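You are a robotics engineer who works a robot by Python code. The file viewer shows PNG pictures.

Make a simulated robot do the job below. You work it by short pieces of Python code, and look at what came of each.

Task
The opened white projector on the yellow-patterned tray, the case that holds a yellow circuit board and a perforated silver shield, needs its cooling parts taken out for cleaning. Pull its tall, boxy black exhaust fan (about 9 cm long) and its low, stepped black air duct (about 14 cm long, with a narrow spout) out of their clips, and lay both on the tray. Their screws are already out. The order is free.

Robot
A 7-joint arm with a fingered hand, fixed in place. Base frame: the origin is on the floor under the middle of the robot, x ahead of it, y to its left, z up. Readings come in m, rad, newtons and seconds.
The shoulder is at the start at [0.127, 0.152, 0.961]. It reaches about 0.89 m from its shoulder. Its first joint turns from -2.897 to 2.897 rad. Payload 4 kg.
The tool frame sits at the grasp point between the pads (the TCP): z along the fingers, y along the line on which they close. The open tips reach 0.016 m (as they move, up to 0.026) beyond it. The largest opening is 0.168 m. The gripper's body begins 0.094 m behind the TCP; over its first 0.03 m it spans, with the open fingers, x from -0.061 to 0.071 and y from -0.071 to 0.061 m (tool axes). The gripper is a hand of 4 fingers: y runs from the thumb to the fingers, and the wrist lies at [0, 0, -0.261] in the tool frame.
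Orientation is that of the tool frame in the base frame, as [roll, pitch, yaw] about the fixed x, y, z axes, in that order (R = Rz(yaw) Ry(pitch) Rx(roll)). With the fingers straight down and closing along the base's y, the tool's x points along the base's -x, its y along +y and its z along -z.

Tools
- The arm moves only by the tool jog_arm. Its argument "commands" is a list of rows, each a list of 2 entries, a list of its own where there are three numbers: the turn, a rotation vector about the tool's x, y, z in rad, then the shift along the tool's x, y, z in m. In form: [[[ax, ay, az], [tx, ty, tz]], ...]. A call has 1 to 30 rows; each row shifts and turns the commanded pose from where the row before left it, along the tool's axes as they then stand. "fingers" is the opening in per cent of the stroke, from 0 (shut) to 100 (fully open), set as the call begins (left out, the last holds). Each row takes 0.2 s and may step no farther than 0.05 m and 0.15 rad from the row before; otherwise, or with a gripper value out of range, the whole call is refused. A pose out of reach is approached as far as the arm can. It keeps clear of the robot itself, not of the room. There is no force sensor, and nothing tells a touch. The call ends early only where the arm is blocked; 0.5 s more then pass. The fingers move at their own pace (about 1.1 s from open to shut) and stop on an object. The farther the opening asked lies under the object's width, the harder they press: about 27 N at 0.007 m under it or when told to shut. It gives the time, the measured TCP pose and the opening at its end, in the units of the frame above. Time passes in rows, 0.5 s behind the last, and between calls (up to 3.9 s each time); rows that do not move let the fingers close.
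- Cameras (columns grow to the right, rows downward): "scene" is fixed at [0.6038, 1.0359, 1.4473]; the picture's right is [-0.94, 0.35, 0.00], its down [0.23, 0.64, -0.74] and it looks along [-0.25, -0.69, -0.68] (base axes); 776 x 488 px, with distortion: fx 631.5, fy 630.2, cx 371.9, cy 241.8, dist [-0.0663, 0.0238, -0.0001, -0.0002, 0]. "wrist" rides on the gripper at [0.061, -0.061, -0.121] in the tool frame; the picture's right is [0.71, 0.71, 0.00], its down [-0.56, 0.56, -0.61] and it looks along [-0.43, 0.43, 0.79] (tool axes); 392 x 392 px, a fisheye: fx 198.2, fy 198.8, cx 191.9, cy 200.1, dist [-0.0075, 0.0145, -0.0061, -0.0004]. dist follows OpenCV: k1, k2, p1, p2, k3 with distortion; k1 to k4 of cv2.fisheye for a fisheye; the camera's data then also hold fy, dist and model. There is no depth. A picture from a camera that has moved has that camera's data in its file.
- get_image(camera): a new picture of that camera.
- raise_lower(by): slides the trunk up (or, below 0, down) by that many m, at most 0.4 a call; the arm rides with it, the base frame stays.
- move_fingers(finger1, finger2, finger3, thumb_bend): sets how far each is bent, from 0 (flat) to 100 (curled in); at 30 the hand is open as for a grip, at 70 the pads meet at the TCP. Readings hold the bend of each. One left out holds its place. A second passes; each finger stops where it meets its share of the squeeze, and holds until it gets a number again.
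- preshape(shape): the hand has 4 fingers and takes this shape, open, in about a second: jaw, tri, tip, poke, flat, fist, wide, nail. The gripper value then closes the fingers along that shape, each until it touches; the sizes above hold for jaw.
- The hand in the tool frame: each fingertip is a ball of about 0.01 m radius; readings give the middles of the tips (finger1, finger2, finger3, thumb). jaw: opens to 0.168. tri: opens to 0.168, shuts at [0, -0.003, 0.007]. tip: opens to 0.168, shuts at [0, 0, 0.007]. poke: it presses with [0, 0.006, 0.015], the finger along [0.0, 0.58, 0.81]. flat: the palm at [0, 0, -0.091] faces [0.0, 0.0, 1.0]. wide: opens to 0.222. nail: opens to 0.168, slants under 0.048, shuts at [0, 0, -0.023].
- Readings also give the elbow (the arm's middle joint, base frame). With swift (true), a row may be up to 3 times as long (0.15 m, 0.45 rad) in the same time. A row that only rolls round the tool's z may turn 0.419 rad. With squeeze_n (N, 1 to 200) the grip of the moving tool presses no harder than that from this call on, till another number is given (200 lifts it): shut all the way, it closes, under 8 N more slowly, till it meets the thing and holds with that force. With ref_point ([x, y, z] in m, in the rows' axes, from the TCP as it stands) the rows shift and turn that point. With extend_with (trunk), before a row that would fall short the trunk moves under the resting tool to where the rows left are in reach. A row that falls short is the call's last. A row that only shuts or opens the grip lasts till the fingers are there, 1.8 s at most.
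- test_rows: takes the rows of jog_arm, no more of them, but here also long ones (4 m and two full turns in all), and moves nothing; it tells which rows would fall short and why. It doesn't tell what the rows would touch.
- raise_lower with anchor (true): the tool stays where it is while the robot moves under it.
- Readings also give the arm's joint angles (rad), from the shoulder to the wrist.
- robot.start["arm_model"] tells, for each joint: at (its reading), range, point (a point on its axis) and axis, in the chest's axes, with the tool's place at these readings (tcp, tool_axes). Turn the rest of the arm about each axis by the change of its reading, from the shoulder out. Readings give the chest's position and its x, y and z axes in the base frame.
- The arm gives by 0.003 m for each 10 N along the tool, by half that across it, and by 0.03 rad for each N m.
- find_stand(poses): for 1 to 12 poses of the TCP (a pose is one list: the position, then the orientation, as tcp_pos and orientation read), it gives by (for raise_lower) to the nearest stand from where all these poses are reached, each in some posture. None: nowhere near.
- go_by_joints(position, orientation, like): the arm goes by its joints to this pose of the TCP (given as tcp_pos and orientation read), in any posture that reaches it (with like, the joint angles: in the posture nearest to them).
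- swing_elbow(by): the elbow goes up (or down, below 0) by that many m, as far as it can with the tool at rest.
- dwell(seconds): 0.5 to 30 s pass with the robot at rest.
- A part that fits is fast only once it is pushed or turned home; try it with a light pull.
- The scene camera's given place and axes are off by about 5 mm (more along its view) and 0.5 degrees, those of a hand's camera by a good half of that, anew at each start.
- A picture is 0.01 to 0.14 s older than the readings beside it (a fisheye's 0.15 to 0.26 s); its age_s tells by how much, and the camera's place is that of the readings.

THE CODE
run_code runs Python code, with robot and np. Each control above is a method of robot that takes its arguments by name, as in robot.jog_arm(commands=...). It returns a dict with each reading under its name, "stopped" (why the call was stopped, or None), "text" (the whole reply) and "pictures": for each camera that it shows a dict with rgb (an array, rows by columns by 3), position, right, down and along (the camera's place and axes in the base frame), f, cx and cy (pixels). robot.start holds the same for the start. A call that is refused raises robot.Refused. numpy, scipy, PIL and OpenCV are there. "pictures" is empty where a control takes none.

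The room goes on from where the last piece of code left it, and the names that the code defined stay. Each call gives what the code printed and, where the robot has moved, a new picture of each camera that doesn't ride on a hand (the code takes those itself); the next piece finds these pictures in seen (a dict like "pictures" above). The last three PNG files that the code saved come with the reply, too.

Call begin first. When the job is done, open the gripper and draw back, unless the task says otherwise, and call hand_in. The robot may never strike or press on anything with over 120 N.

Request:
begin()

```text
The code runs in /workdir/runs/start0.
clock: 0.0
tcp_pos: [0.0137, 0.447, 1.0229]
orientation: [3.141, 0.0, 3.141]
width: 0.168
shape: jaw
bend: [30.0, 30.0, 30.0, 30.0]
fingertips: [[0.093, 0.0002, 0.0065], [-0.0006, 0.0932, 0.0073], [-0.093, -0.0002, 0.0077], [-0.0003, -0.0933, 0.0072]]
joint angles: [-1.154, -0.782, -0.033, 1.803, -0.002, 1.372, 0.367]
elbow: [0.116, 0.1777, 1.3062]
trunk travel left (down, up): [-0.525, 0.065]
chest position: [-0.0004, 0.0002, 1.0405]
chest axes: [[1.0, 0.0004, 0.0], [-0.0004, 1.0, -0.0002], [0.0, 0.0002, 1.0]]
at 0 s; pictures: scene
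```

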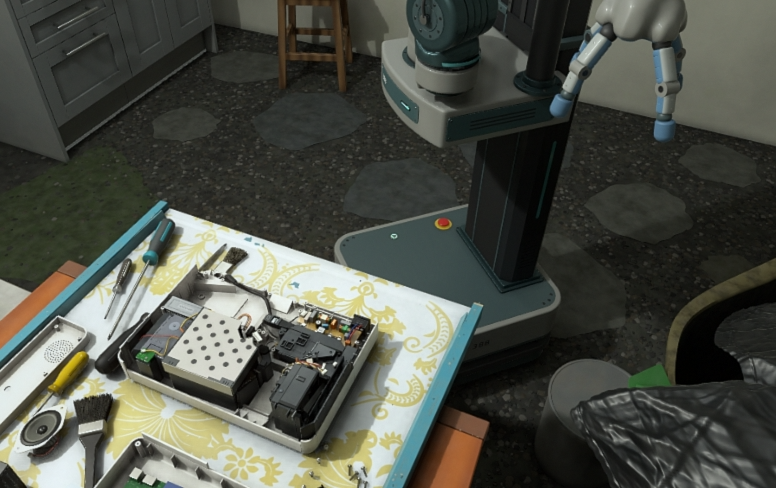

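```python
import json
from PIL import Image
s=robot.start
for k,v in s.items():
    if k not in('pictures','text'): print(k,v)
p=s['pictures']['scene']
print({k:v for k,v in p.items() if k!='rgb'})
im=Image.fromarray(p['rgb'])
im.crop((100,230,420,488)).resize((1280,1032),Image.LANCZOS).save('a.png')
r=robot.get_image(camera='wrist')
print(r.keys())
w=r['pictures']['wrist']
print({k:v for k,v in w.items() if k!='rgb'})
Image.fromarray(w['rgb']).resize((784,784),Image.LANCZOS).save('b.png')
```

```text
stopped None
clock 0.0
tcp_pos [0.0137, 0.447, 1.0229]
orientation [3.141, 0.0, 3.141]
width 0.168
shape jaw
bend [30.0, 30.0, 30.0, 30.0]
fingertips [[0.093, 0.0002, 0.0065], [-0.0006, 0.0932, 0.0073], [-0.093, -0.0002, 0.0077], [-0.0003, -0.0933, 0.0072]]
joint angles [-1.154, -0.782, -0.033, 1.803, -0.002, 1.372, 0.367]
elbow [0.116, 0.1777, 1.3062]
trunk travel left (down, up) [-0.525, 0.065]
chest position [-0.0004, 0.0002, 1.0405]
chest axes [[1.0, 0.0004, 0.0], [-0.0004, 1.0, -0.0002], [0.0, 0.0002, 1.0]]
arm_model {'at': [-1.15401, -0.78121, -0.03334, 1.80223, -0.00227, 1.3727, 0.36634], 'range': [[-2.86234, 2.86234], [-2.35619, 2.35619], [-1.46608, 2.05949], [0.03491, 2.56563], [-1.46608, 1.46608], [-2.00713, 2.00713], [-3.00197, 3.00197]], 'point': [[0.06, -0.0002, -0.1597], [0.1272, 0.1516, -0.0797], [0.1272, 0.1516, 0.0001], [0.1175, 0.1769, 0.2634], [0.0411, 0.3773, 0.2571], [0.0148, 0.4459, 0.2423], [0.0147, 0.4459, 0.1723]], 'axis': [[0.0, 0.0002, -1.0], [0.0, 0.0002, -1.0], [-0.9343, -0.3565, 0.0], [-0.9343, -0.3565, 0.0], [0.0702, -0.1838, -0.9805], [-0.9335, -0.3585, 0.0004], [-0.0004, 0.0, -1.0]], 'slides': [False, False, False, False, False, False, False], 'tcp': [0.0147, 0.4459, -0.0185], 'tool_axes': [[-1.0, -0.0004, 0.0004], [-0.0004, 1.0, 0.0], [-0.0004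, 0.0, -1.0]]}
{'position': array([0.6038, 1.0359, 1.4473]), 'right': array([-0.9384,  0.3454,  0.    ]), 'down': array([ 0.234 ,  0.6356, -0.7357]), 'along': array([-0.2541, -0.6904, -0.6773]), 'f': 631.5, 'cx': 371.9, 'cy': 241.8, 'fy': 630.2, 'dist': array([-0.0663,  0.0238, -0.0001, -0.0002,  0.    ]), 'model': 'radial', 'age_s': 0.048}
dict_keys(['stopped', 'text', 'taken', 'pictures'])
{'position': array([-0.0468,  0.3831,  1.143 ]), 'right': array([-0.7076,  0.7066,  0.0017]), 'down': array([0.5582, 0.5575, 0.6146]), 'along': array([ 0.4333,  0.4358, -0.7889]), 'f': 198.2, 'cx': 191.9, 'cy': 200.1, 'fy': 198.8, 'dist': array([-0.0075,  0.0145, -0.0061, -0.0004]), 'model': 'fisheye', 'age_s': 0.233}
at 0 s; pictures: a.png, b.png
```

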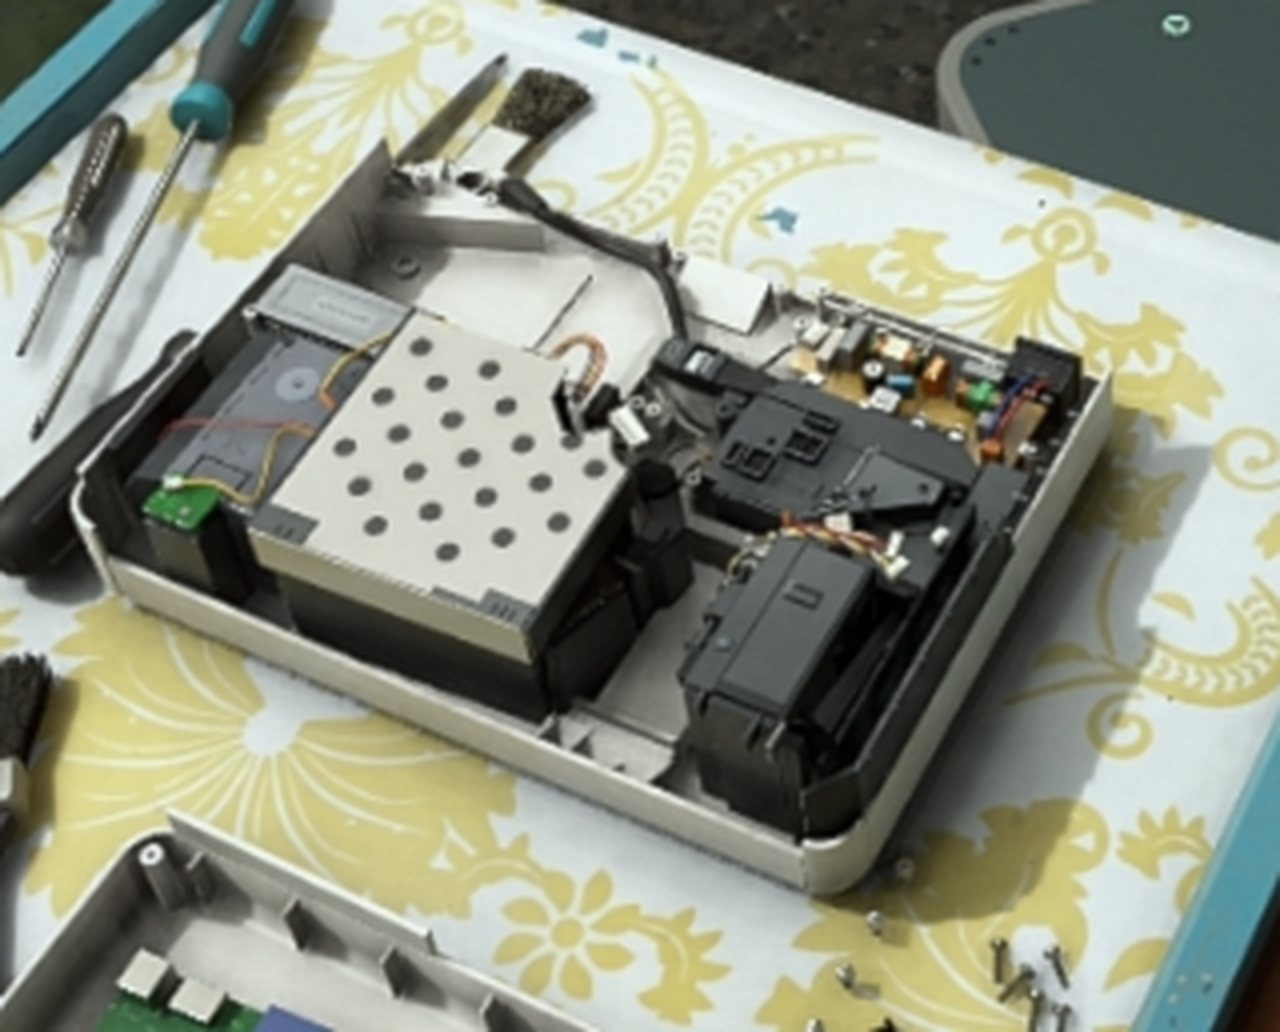

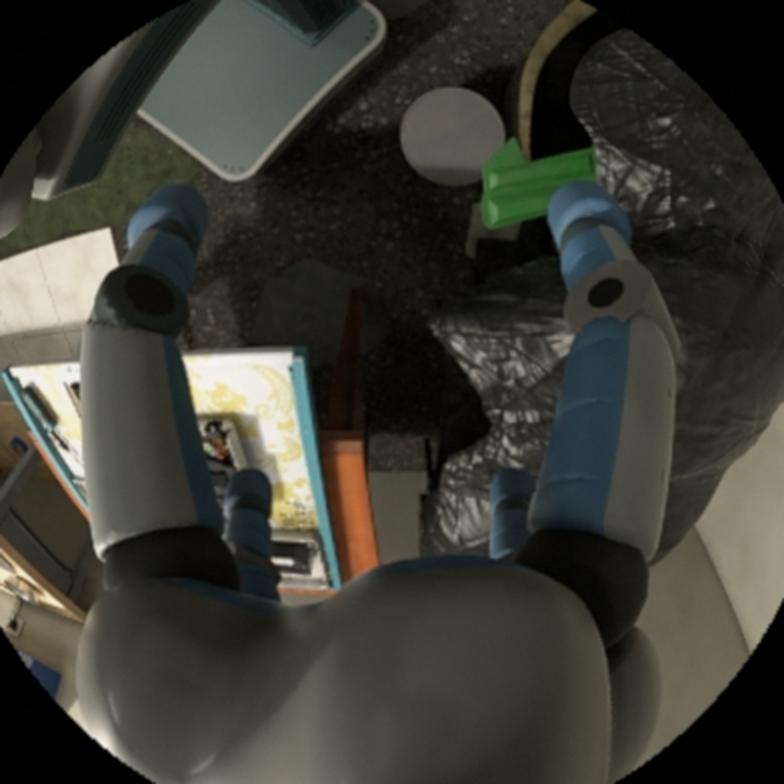

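```python
import cv2
from scipy.spatial.transform import Rotation as Rot
def K(p): return np.array([[p['f'],0,p['cx']],[0,p['fy'],p['cy']],[0,0,1.]])
def Rc(p): return np.stack([p['right'],p['down'],p['along']],1)
def ray(p,uv):
    uv=np.array(uv,float).reshape(1,1,2)
    if p['model']=='fisheye':
        x=(uv[0,0,0]-p['cx'])/p['f']; y=(uv[0,0,1]-p['cy'])/p['fy']
        td=np.hypot(x,y); t=td; k=p['dist']
        for i in range(20): t=td/(1+k[0]*t**2+k[1]*t**4+k[2]*t**6+k[3]*t**8)
        d=np.array([x/td*np.sin(t),y/td*np.sin(t),np.cos(t)])
    else:
        n=cv2.undistortPoints(uv,K(p),np.array(p['dist']))[0,0]; d=np.array([n[0],n[1],1])
    d=Rc(p)@d
    return np.array(p['position']),d/np.linalg.norm(d)
def proj(p,X):
    X=np.atleast_2d(np.array(X,float)); c=(X-p['position'])@Rc(p)
    k=p['dist']
    if p['model']=='fisheye':
        r=np.hypot(c[:,0],c[:,1])+1e-12; t=np.arctan2(r,c[:,2]); td=t*(1+k[0]*t**2+k[1]*t**4+k[2]*t**6+k[3]*t**8)
        return np.stack([p['cx']+p['f']*td*c[:,0]/r,p['cy']+p['fy']*td*c[:,1]/r],1)
    x=c[:,0]/c[:,2]; y=c[:,1]/c[:,2]; r2=x*x+y*y; g=1+k[0]*r2+k[1]*r2**2+k[4]*r2**3
    xd=x*g+2*k[2]*x*y+k[3]*(r2+2*x*x); yd=y*g+k[2]*(r2+2*y*y)+2*k[3]*x*y
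    return np.stack([p['cx']+p['f']*xd,p['cy']+p['fy']*yd],1)
def onz(p,uv,z):
    o,d=ray(p,uv); return o+d*(z-o[2])/d[2]
def tri(obs):
    A=np.zeros((3,3));b=np.zeros(3);rs=[ray(p,uv) for p,uv in obs]
    for o,d in rs:
        M=np.eye(3)-np.outer(d,d);A+=M;b+=M@o
    X=np.linalg.solve(A,b)
    return X,[round(float(np.linalg.norm(np.cross(X-o,d))),4) for o,d in rs]
np.set_printoptions(precision=4,suppress=True)
S0=p; W0=w
print(tri([(S0,(477,305)),(W0,(151,175))]))
print(tri([(S0,(163,202)),(W0,(3,186))]))
for z in (0.7,0.75,0.8):
    print(z,[onz(S0,uv,z) for uv in[(295,385),(305,345),(122,360),(310,445),(375,325),(196,268)]])
```

```text
(array([0.217 , 0.4844, 0.7074]), [0.0099, 0.0099])
(array([0.6525, 0.0641, 0.714 ]), [0.0074, 0.0074])
0.7 [array([0.5278, 0.5164, 0.7   ]), array([0.4952, 0.4528, 0.7   ]), array([0.7558, 0.3882, 0.7   ]), array([0.5341, 0.6134, 0.7   ]), array([0.384 , 0.4525, 0.7   ]), array([0.6232, 0.2332, 0.7   ])]
0.75 [array([0.5329, 0.5511, 0.75  ]), array([0.5024, 0.4918, 0.75  ]), array([0.7456, 0.4316, 0.75  ]), array([0.5388, 0.6417, 0.75  ]), array([0.3987, 0.4915, 0.75  ]), array([0.6219, 0.2869, 0.75  ])]
0.8 [array([0.538 , 0.5859, 0.8   ]), array([0.5097, 0.5308, 0.8   ]), array([0.7354, 0.4749, 0.8   ]), array([0.5434, 0.6699, 0.8   ]), array([0.4134, 0.5306, 0.8   ]), array([0.6206, 0.3406, 0.8   ])]
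at 0 s; pictures: none, as the robot has not moved
```

```python
state={'pos':np.array(s['tcp_pos']),'R':Rot.from_euler('xyz',s['orientation']).as_matrix()}
last={}
def upd(r):
    global last
    last=r
    state['pos']=np.array(r['tcp_pos']); state['R']=Rot.from_euler('xyz',r['orientation']).as_matrix()
    return r
def show(r=None):
    r=r or last
    print('stop',r['stopped'],'t',r['clock'],'pos',r['tcp_pos'],'ori',r['orientation'],'w',r['width'],'bend',r['bend'])
def Rdown(yaw_deg=0):
    return Rot.from_euler('z',yaw_deg,degrees=True).as_matrix()@np.diag([-1.,1,-1])
cmd={'pos':state['pos'].copy(),'R':state['R'].copy()}
def rows_to(p0,R0,p1,R1,step=0.03,astep=0.12):
    rv=Rot.from_matrix(R0.T@R1).as_rotvec()
    n=max(1,int(np.ceil(max(np.linalg.norm(p1-p0)/step,np.linalg.norm(rv)/astep))))
    rows=[];R=R0.copy();dp=(p1-p0)/n;dR=Rot.from_rotvec(rv/n).as_matrix()
    for i in range(n):
        rows.append([list(map(float,rv/n)),list(map(float,R.T@dp))]);R=R@dR
    return rows
def goto(p,R=None,step=0.03,astep=0.12,test=False,**kw):
    p=np.array(p,float);R=cmd['R'] if R is None else R
    rows=rows_to(cmd['pos'],cmd['R'],p,R,step,astep)
    if test: return robot.test_rows(commands=rows)['text']
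    for i in range(0,len(rows),30):
        r=upd(robot.jog_arm(commands=rows[i:i+30],**kw))
        if r['stopped']: print('STOPPED',r['stopped']);break
    cmd['pos']=p;cmd['R']=R
    if r['stopped']: cmd['pos']=state['pos'].copy();cmd['R']=state['R'].copy()
    show(r)
    return r
print(goto([0.5,0.47,1.0],Rdown(0),test=True))
r=goto([0.5,0.47,1.0],Rdown(0),step=0.04)
print(r['text'])
def wpic(name=None,sc=3):
    w=robot.get_image(camera='wrist')['pictures']['wrist']
    if name: Image.fromarray(w['rgb']).resize((392*sc,392*sc),Image.LANCZOS).save(name)
    return w
W1=wpic('a.png')
```

```text
every row is in reach
fingertips at the last pose, as now bent (base frame): [[0.408, 0.47, 0.993], [0.501, 0.563, 0.993], [0.594, 0.47, 0.993], [0.501, 0.377, 0.993]]
stop None t 3.1 pos [0.4983, 0.4709, 0.9964] ori [-3.138, -0.003, -3.14] w 0.168 bend [30.0, 30.0, 30.0, 30.0]
clock: 3.1
tcp_pos: [0.4983, 0.4709, 0.9964]
orientation: [-3.138, -0.003, -3.14]
width: 0.168
shape: jaw
bend: [30.0, 30.0, 30.0, 30.0]
fingertips: [[0.093, 0.0002, 0.0065], [-0.0006, 0.0932, 0.0073], [-0.093, -0.0002, 0.0077], [-0.0003, -0.0933, 0.0072]]
joint angles: [-0.644, -0.237, 0.691, 0.874, -0.014, 1.581, -0.679]
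elbow: [0.3161, 0.248, 1.2205]
joints allow a turn about the tool's z of: [4.014, -2.443]
trunk travel left (down, up): [-0.525, 0.065]
chest position: [-0.0007, 0.0002, 1.0405]
chest axes: [[1.0, -0.0001, 0.0003], [0.0001, 1.0, -0.0001], [-0.0003, 0.0001, 1.0]]
at 3 s; pictures: scene, a.png
```

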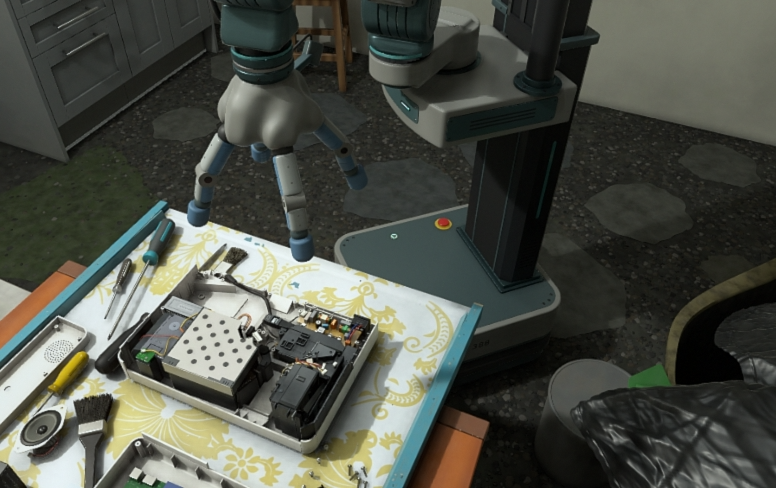

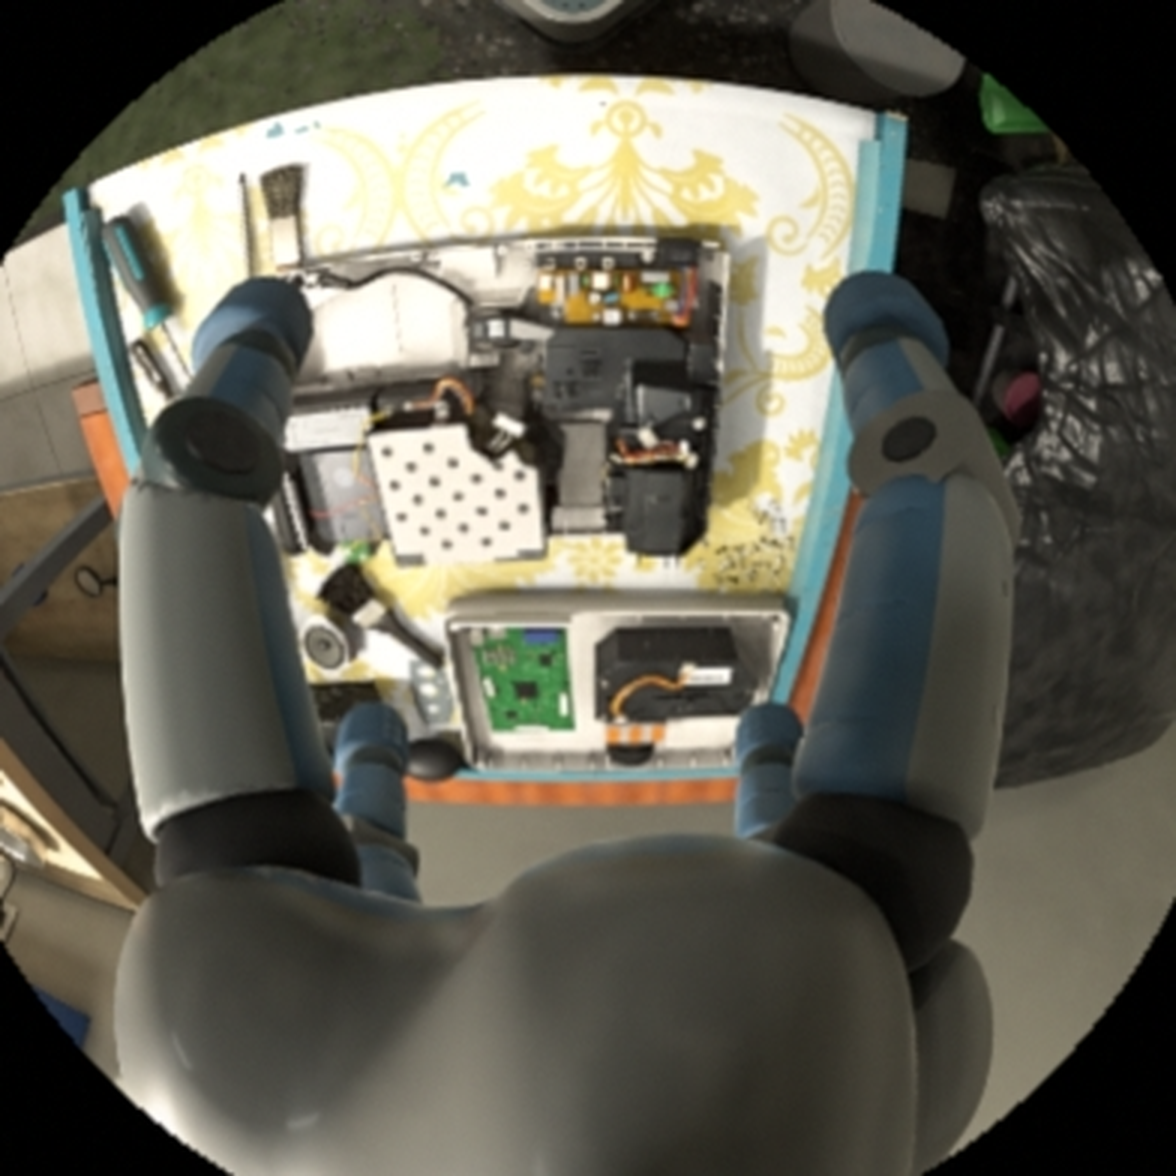

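```python
print(tri([(S0,(295,385)),(W1,(655/3,505/3))]))
print(tri([(S0,(100+375/4,230+525/4)),(W1,(423/3,530/3))]))
r=goto([0.54,0.56,0.90],Rdown(0),step=0.03)
robot.dwell(seconds=0.5)
W2=wpic('a.png')
```

```text
(array([0.5326, 0.5737, 0.7804]), [0.0036, 0.0036])
(array([0.654 , 0.4814, 0.7709]), [0.0034, 0.0034])
stop None t 4.4 pos [0.5223, 0.519, 0.9442] ori [-3.139, -0.003, -3.14] w 0.168 bend [30.0, 30.0, 30.0, 30.0]
at 5 s; pictures: scene, a.png
```

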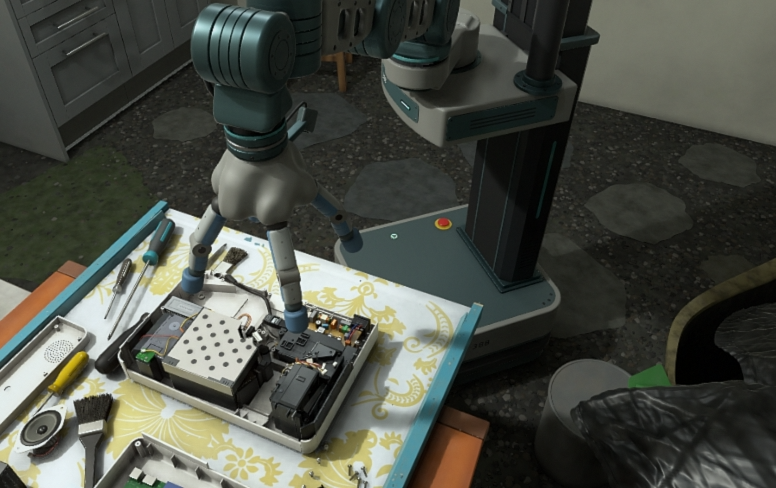

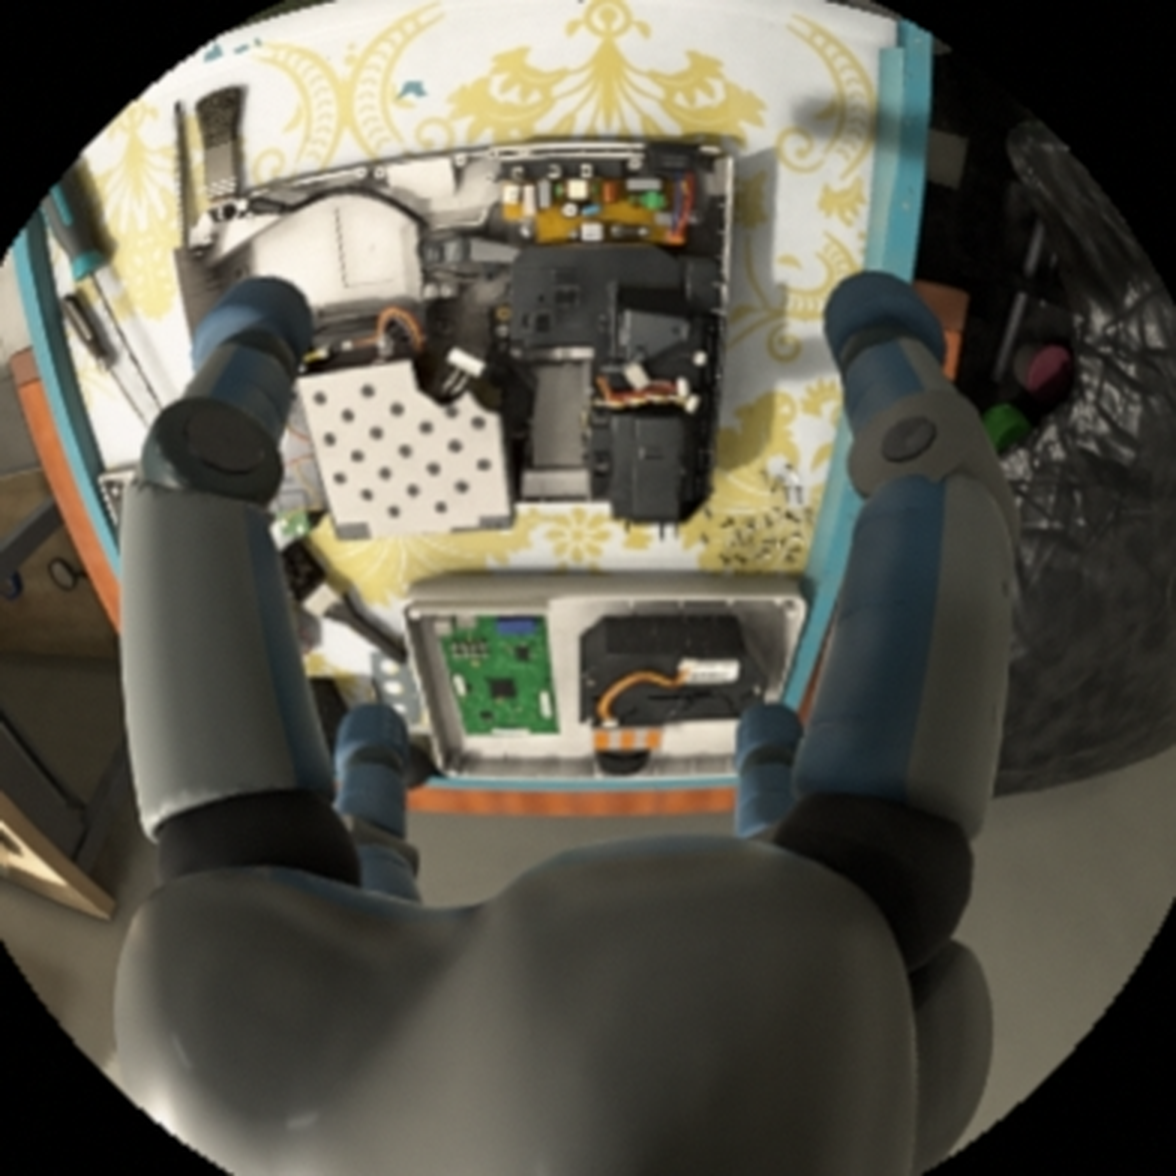

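```python
print(r['text'])
r2=robot.dwell(seconds=0.5); print(r2['text'])
def eul(R): return list(map(float,Rot.from_matrix(R).as_euler('xyz')))
poses=[[0.54,0.58,0.76]+eul(Rdown(45)),[0.54,0.58,0.9]+eul(Rdown(45)),[0.5,0.5,0.76]+eul(Rdown(-45)),[0.56,0.62,0.88]+eul(Rdown(0))]
print(robot.find_stand(poses=poses)['text'])
```

```text
clock: 4.4
tcp_pos: [0.5223, 0.519, 0.9442]
orientation: [-3.139, -0.003, -3.14]
width: 0.168
shape: jaw
bend: [30.0, 30.0, 30.0, 30.0]
fingertips: [[0.093, 0.0002, 0.0065], [-0.0006, 0.0932, 0.0073], [-0.093, -0.0002, 0.0077], [-0.0003, -0.0933, 0.0072]]
joint angles: [-0.838, -0.007, 1.122, 0.288, 0.0, 1.733, -0.728]
elbow: [0.3382, 0.3093, 1.1257]
out of reach, approached as far as the arm can: row 3 (row 3: the arm can't take that pose from this posture; short by 0.008 m and 0.0 rad)
joints allow a turn about the tool's z of: [3.665, -2.269]
trunk travel left (down, up): [-0.525, 0.065]
chest position: [0.0005, 0.0013, 1.043]
chest axes: [[1.0, 0.0, 0.0], [0.0, 1.0, -0.0004], [0.0, 0.0004, 1.0]]
clock: 5.5
tcp_pos: [0.5222, 0.5189, 0.9444]
orientation: [-3.139, -0.003, -3.142]
width: 0.168
shape: jaw
bend: [30.0, 30.0, 30.0, 30.0]
fingertips: [[0.093, 0.0002, 0.0065], [-0.0006, 0.0932, 0.0073], [-0.093, -0.0002, 0.0077], [-0.0003, -0.0933, 0.0072]]
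joint angles: [-0.838, -0.007, 1.121, 0.291, 0.0, 1.731, -0.726]
elbow: [0.3382, 0.3093, 1.1257]
trunk travel left (down, up): [-0.525, 0.065]
chest position: [0.0005, 0.0012, 1.043]
chest axes: [[1.0, 0.0, 0.0], [0.0, 1.0, -0.0002], [0.0, 0.0002, 1.0]]
by: None
at 5 s; pictures: scene
```

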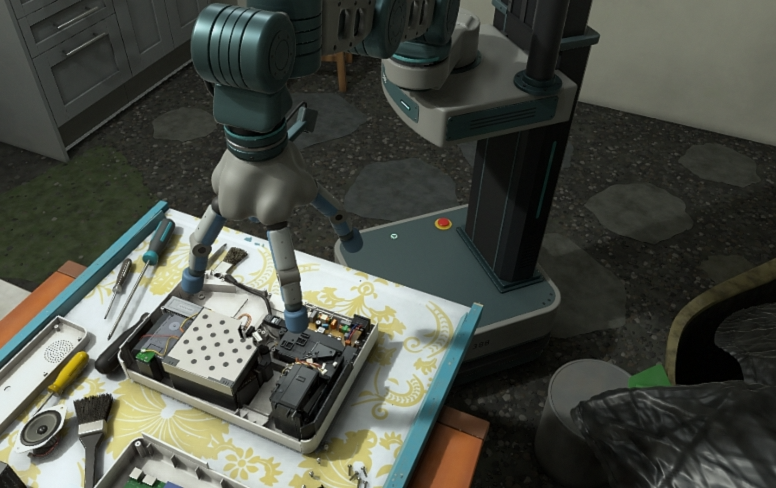

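```python
def sync():
    cmd['pos']=state['pos'].copy();cmd['R']=state['R'].copy()
upd(r2);sync()
def goto(p,R=None,step=0.03,astep=0.12,test=False,quiet=False,**kw):
    p=np.array(p,float);R=cmd['R'] if R is None else R
    rows=rows_to(cmd['pos'],cmd['R'],p,R,step,astep)
    if test: return robot.test_rows(commands=rows)['text']
    bad=False
    for i in range(0,len(rows),30):
        r=upd(robot.jog_arm(commands=rows[i:i+30],**kw))
        if r['stopped'] or 'out of reach' in r['text']:
            print('STOPPED',r['text']);bad=True;break
    cmd['pos']=p;cmd['R']=R
    if bad: sync()
    if not quiet: show(r)
    return r
r=goto([0.50,0.52,0.86],Rdown(0),step=0.02)
upd(robot.dwell(seconds=0.5));show()
W3=wpic('a.png')
```

```text
stop None t 6.9 pos [0.4991, 0.5168, 0.859] ori [3.142, 0.001, -3.141] w 0.168 bend [30.0, 30.0, 30.0, 30.0]
stop None t 7.4 pos [0.4992, 0.5167, 0.8591] ori [3.142, 0.001, 3.141] w 0.168 bend [30.0, 30.0, 30.0, 30.0]
at 7 s; pictures: scene, a.png
```

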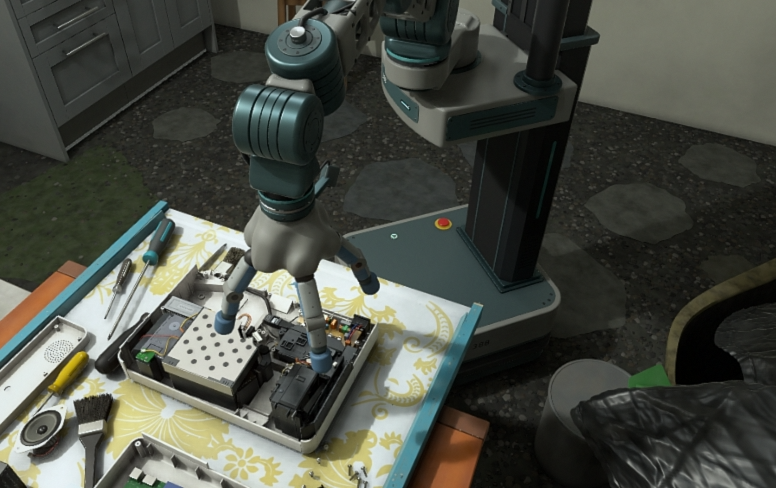

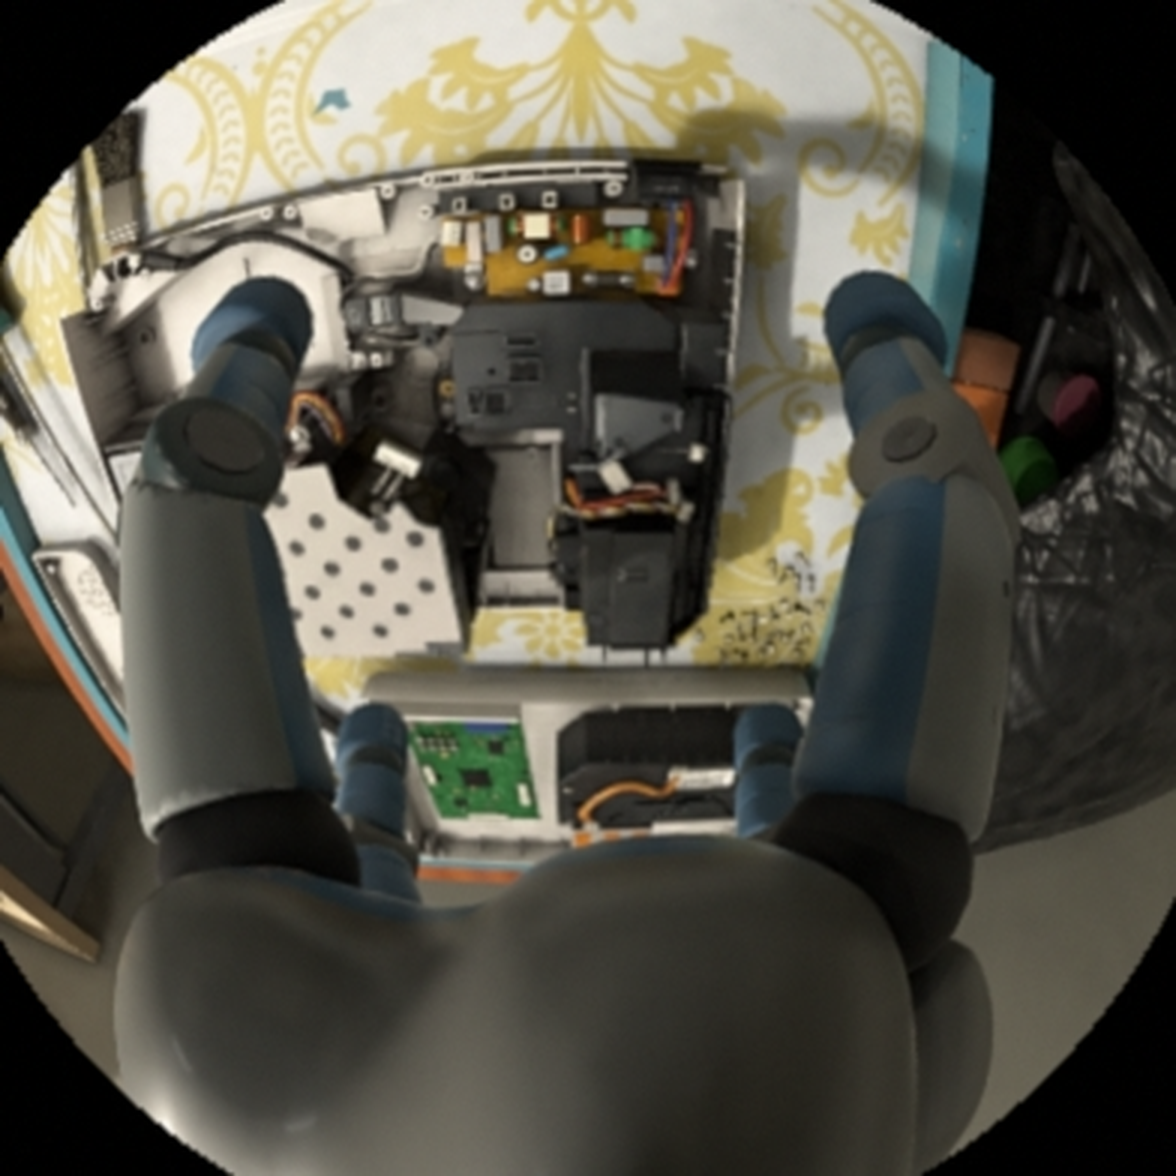

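```python
r=upd(robot.move_fingers(finger1=0,finger2=0,finger3=0,thumb_bend=0));print(r['fingertips'])
U=np.array([-1,1,0])/2**.5; V=np.array([1,1,0])/2**.5
def gam(a,g=0.6): return (255*(np.asarray(a)/255.)**g).astype(np.uint8)
def persp(p,target,up,fov_w,size=1000,g=0.6):
    # virtual pinhole at the camera looking at target; fov_w = width in m at target
    o=np.array(p['position']);t=np.array(target,float);a=t-o;D=np.linalg.norm(a);a/=D
    rt=np.cross(a,up);rt/=np.linalg.norm(rt);dn=np.cross(a,rt)
    i=(np.arange(size)-size/2+.5)/size*fov_w
    X=t+i[None,:,None]*rt+i[:,None,None]*dn
    uv=proj(p,X.reshape(-1,3)).reshape(size,size,2).astype(np.float32)
    return gam(cv2.remap(p['rgb'],uv[...,0],uv[...,1],cv2.INTER_CUBIC),g)
views={'W1':W1,'W2':W2,'W3':W3}
def look(name,p,R,**kw):
    goto(p,R,**kw);upd(robot.dwell(seconds=0.5))
    views[name]=wpic(); views[name]['tcp']=state['pos'].copy(); views[name]['Rt']=state['R'].copy()
    return views[name]
look('A',[0.50,0.53,0.83],Rdown(0),step=0.02)
Image.fromarray(gam(views['A']['rgb'])).resize((1176,1176),Image.LANCZOS).save('a.png')
look('B',[0.50,0.53,0.83],Rdown(90),astep=0.14)
Image.fromarray(gam(views['B']['rgb'])).resize((1176,1176),Image.LANCZOS).save('b.png')
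print(last['text'])
```

```text
[[0.123, -0.0004, -0.0134], [-0.0001, 0.1228, -0.0127], [-0.1229, -0.0002, -0.013], [-0.0001, -0.1245, -0.0135]]
stop None t 9.3 pos [0.4994, 0.5291, 0.8293] ori [3.142, 0.001, 3.141] w 0.1593 bend [7.0, 0.0, 7.0, 4.0]
stop None t 12.8 pos [0.5017, 0.5291, 0.8288] ori [-3.14, 0.0, -1.57] w 0.1617 bend [4.0, 0.0, 0.0, 4.0]
clock: 13.3
tcp_pos: [0.5017, 0.5291, 0.8288]
orientation: [-3.14, 0.001, -1.571]
width: 0.1624
shape: fingers
bend: [0.0, 0.0, 0.0, 4.0]
fingertips: [[0.1268, 0.0003, -0.0158], [0.0004, 0.1257, -0.0153], [-0.1258, 0.0002, -0.0151], [-0.0001, -0.1245, -0.0135]]
joint angles: [-0.665, -0.279, 1.033, 0.859, 0.003, 1.248, -2.201]
elbow: [0.3355, 0.2982, 1.1439]
trunk travel left (down, up): [-0.525, 0.065]
chest position: [0.0005, 0.0012, 1.0428]
chest axes: [[1.0, 0.0, 0.0], [0.0, 1.0, -0.0002], [0.0, 0.0002, 1.0]]
at 13 s; pictures: scene, a.png, b.png
```

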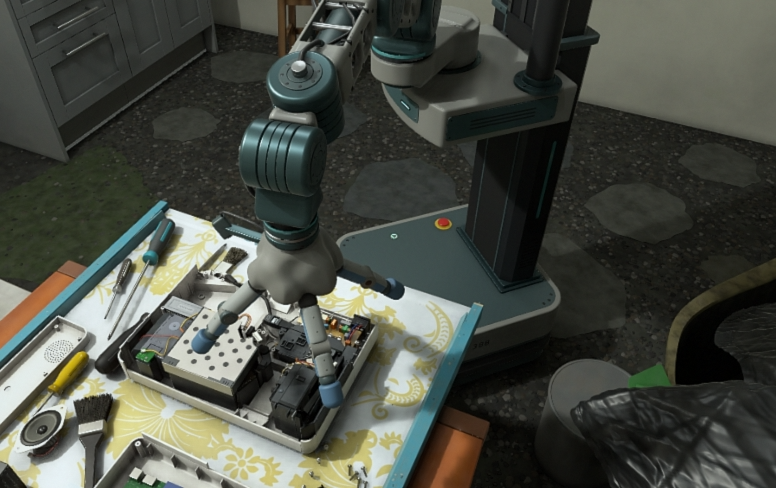

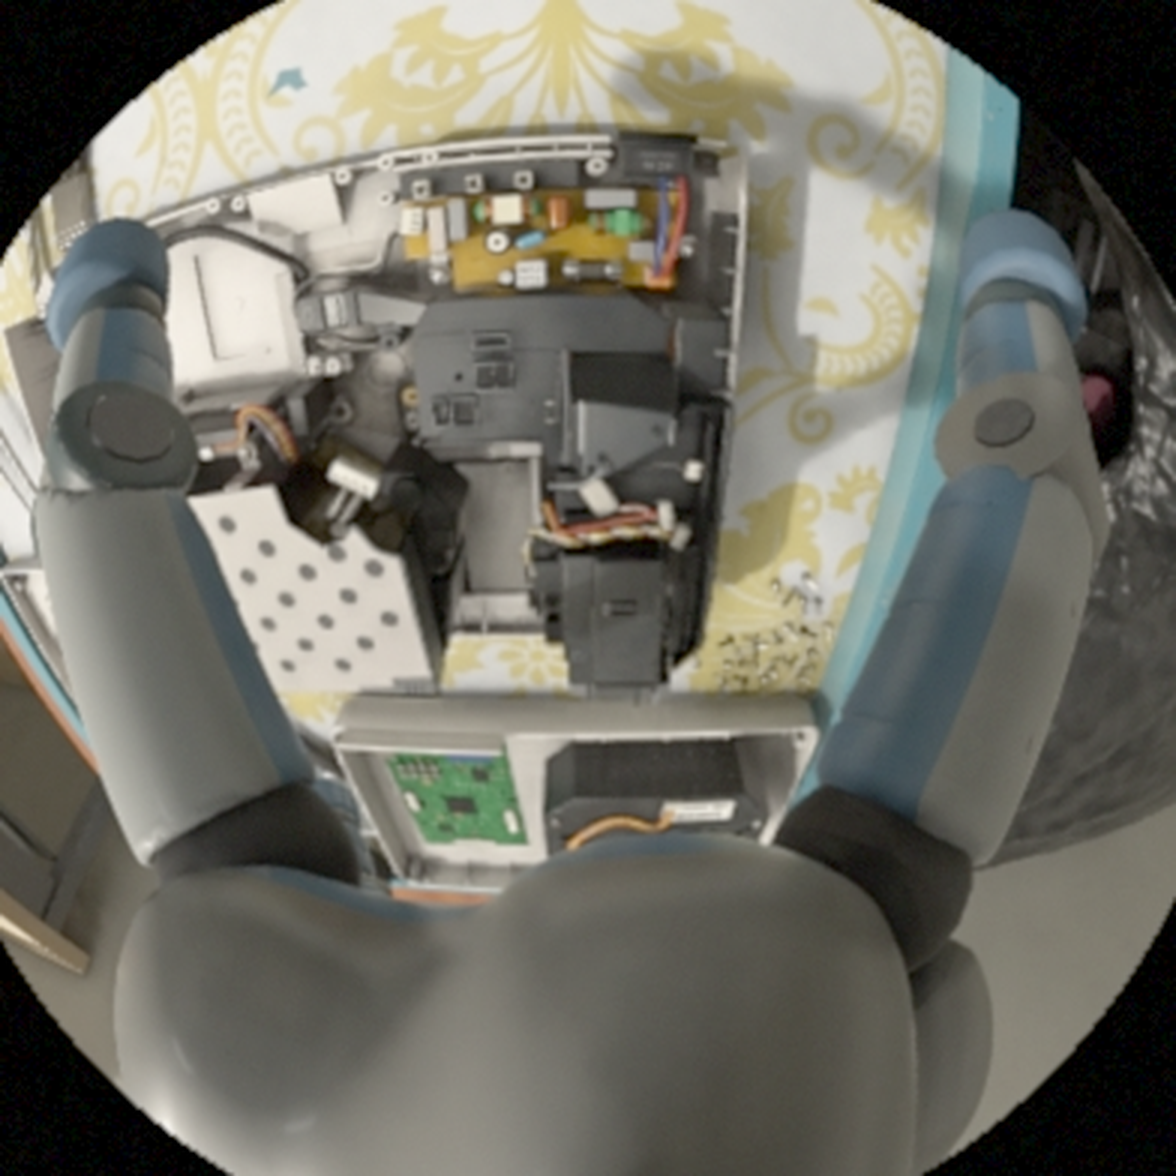

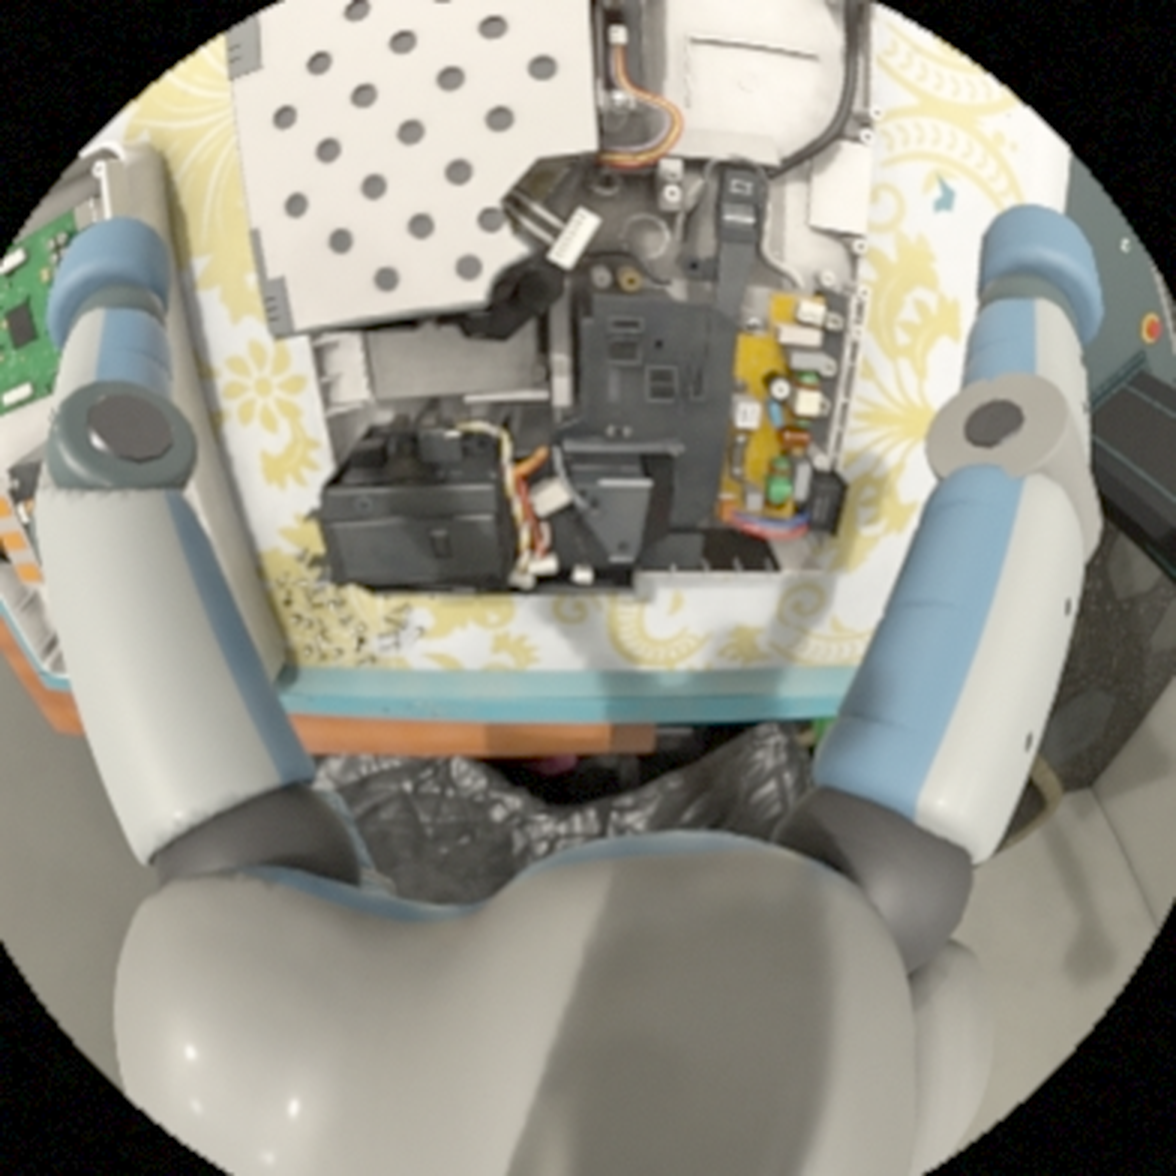

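```python
print(goto([0.49,0.54,0.83],Rdown(179),test=True))
print(goto([0.49,0.54,0.83],Rdown(135),test=True))
look('C',[0.49,0.54,0.83],Rdown(130),astep=0.14)
Image.fromarray(gam(views['C']['rgb'])).resize((1176,1176),Image.LANCZOS).save('a.png')
look('D0',[0.49,0.54,0.83],Rdown(0),astep=0.14)
look('D',[0.49,0.54,0.83],Rdown(-90),astep=0.14)
Image.fromarray(gam(views['D']['rgb'])).resize((1176,1176),Image.LANCZOS).save('b.png')
look('E',[0.49,0.54,0.83],Rdown(-179),astep=0.14)
Image.fromarray(gam(views['E']['rgb'])).resize((1176,1176),Image.LANCZOS).save('c.png')
print(last['text'])
```

```text
every row is in reach
fingertips at the last pose, as now bent (base frame): [[0.616, 0.537, 0.844], [0.488, 0.413, 0.844], [0.364, 0.541, 0.844], [0.492, 0.663, 0.843]]
every row is in reach
fingertips at the last pose, as now bent (base frame): [[0.579, 0.45, 0.844], [0.401, 0.45, 0.844], [0.401, 0.628, 0.844], [0.577, 0.627, 0.843]]
stop None t 14.7 pos [0.4885, 0.5382, 0.8298] ori [-3.141, -0.001, -0.867] w 0.1624 bend [0.0, 0.0, 0.0, 4.0]
stop None t 19.1 pos [0.4894, 0.5398, 0.8298] ori [-3.141, -0.002, 3.141] w 0.1624 bend [0.0, 0.0, 0.0, 4.0]
stop None t 22.4 pos [0.4898, 0.5391, 0.8289] ori [3.138, -0.003, 1.569] w 0.1624 bend [0.0, 0.0, 0.0, 4.0]
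stop None t 25.6 pos [0.4905, 0.5397, 0.8287] ori [-3.139, 0.001, 0.013] w 0.1624 bend [0.0, 0.0, 0.0, 4.0]
clock: 26.1
tcp_pos: [0.4903, 0.5397, 0.8286]
orientation: [-3.138, 0.001, 0.018]
width: 0.1624
shape: fingers
bend: [0.0, 0.0, 0.0, 4.0]
fingertips: [[0.1268, 0.0003, -0.0158], [0.0004, 0.1257, -0.0153], [-0.1258, 0.0002, -0.0151], [-0.0001, -0.1245, -0.0135]]
joint angles: [-1.192, 0.386, 1.072, 0.789, -0.003, 1.278, 2.363]
elbow: [0.2921, 0.3313, 1.1393]
trunk travel left (down, up): [-0.525, 0.065]
chest position: [-0.0003, 0.0007, 1.0426]
chest axes: [[1.0, 0.0, 0.0], [0.0, 1.0, -0.0003], [0.0, 0.0003, 1.0]]
at 26 s; pictures: scene, a.png, b.png, c.png
```

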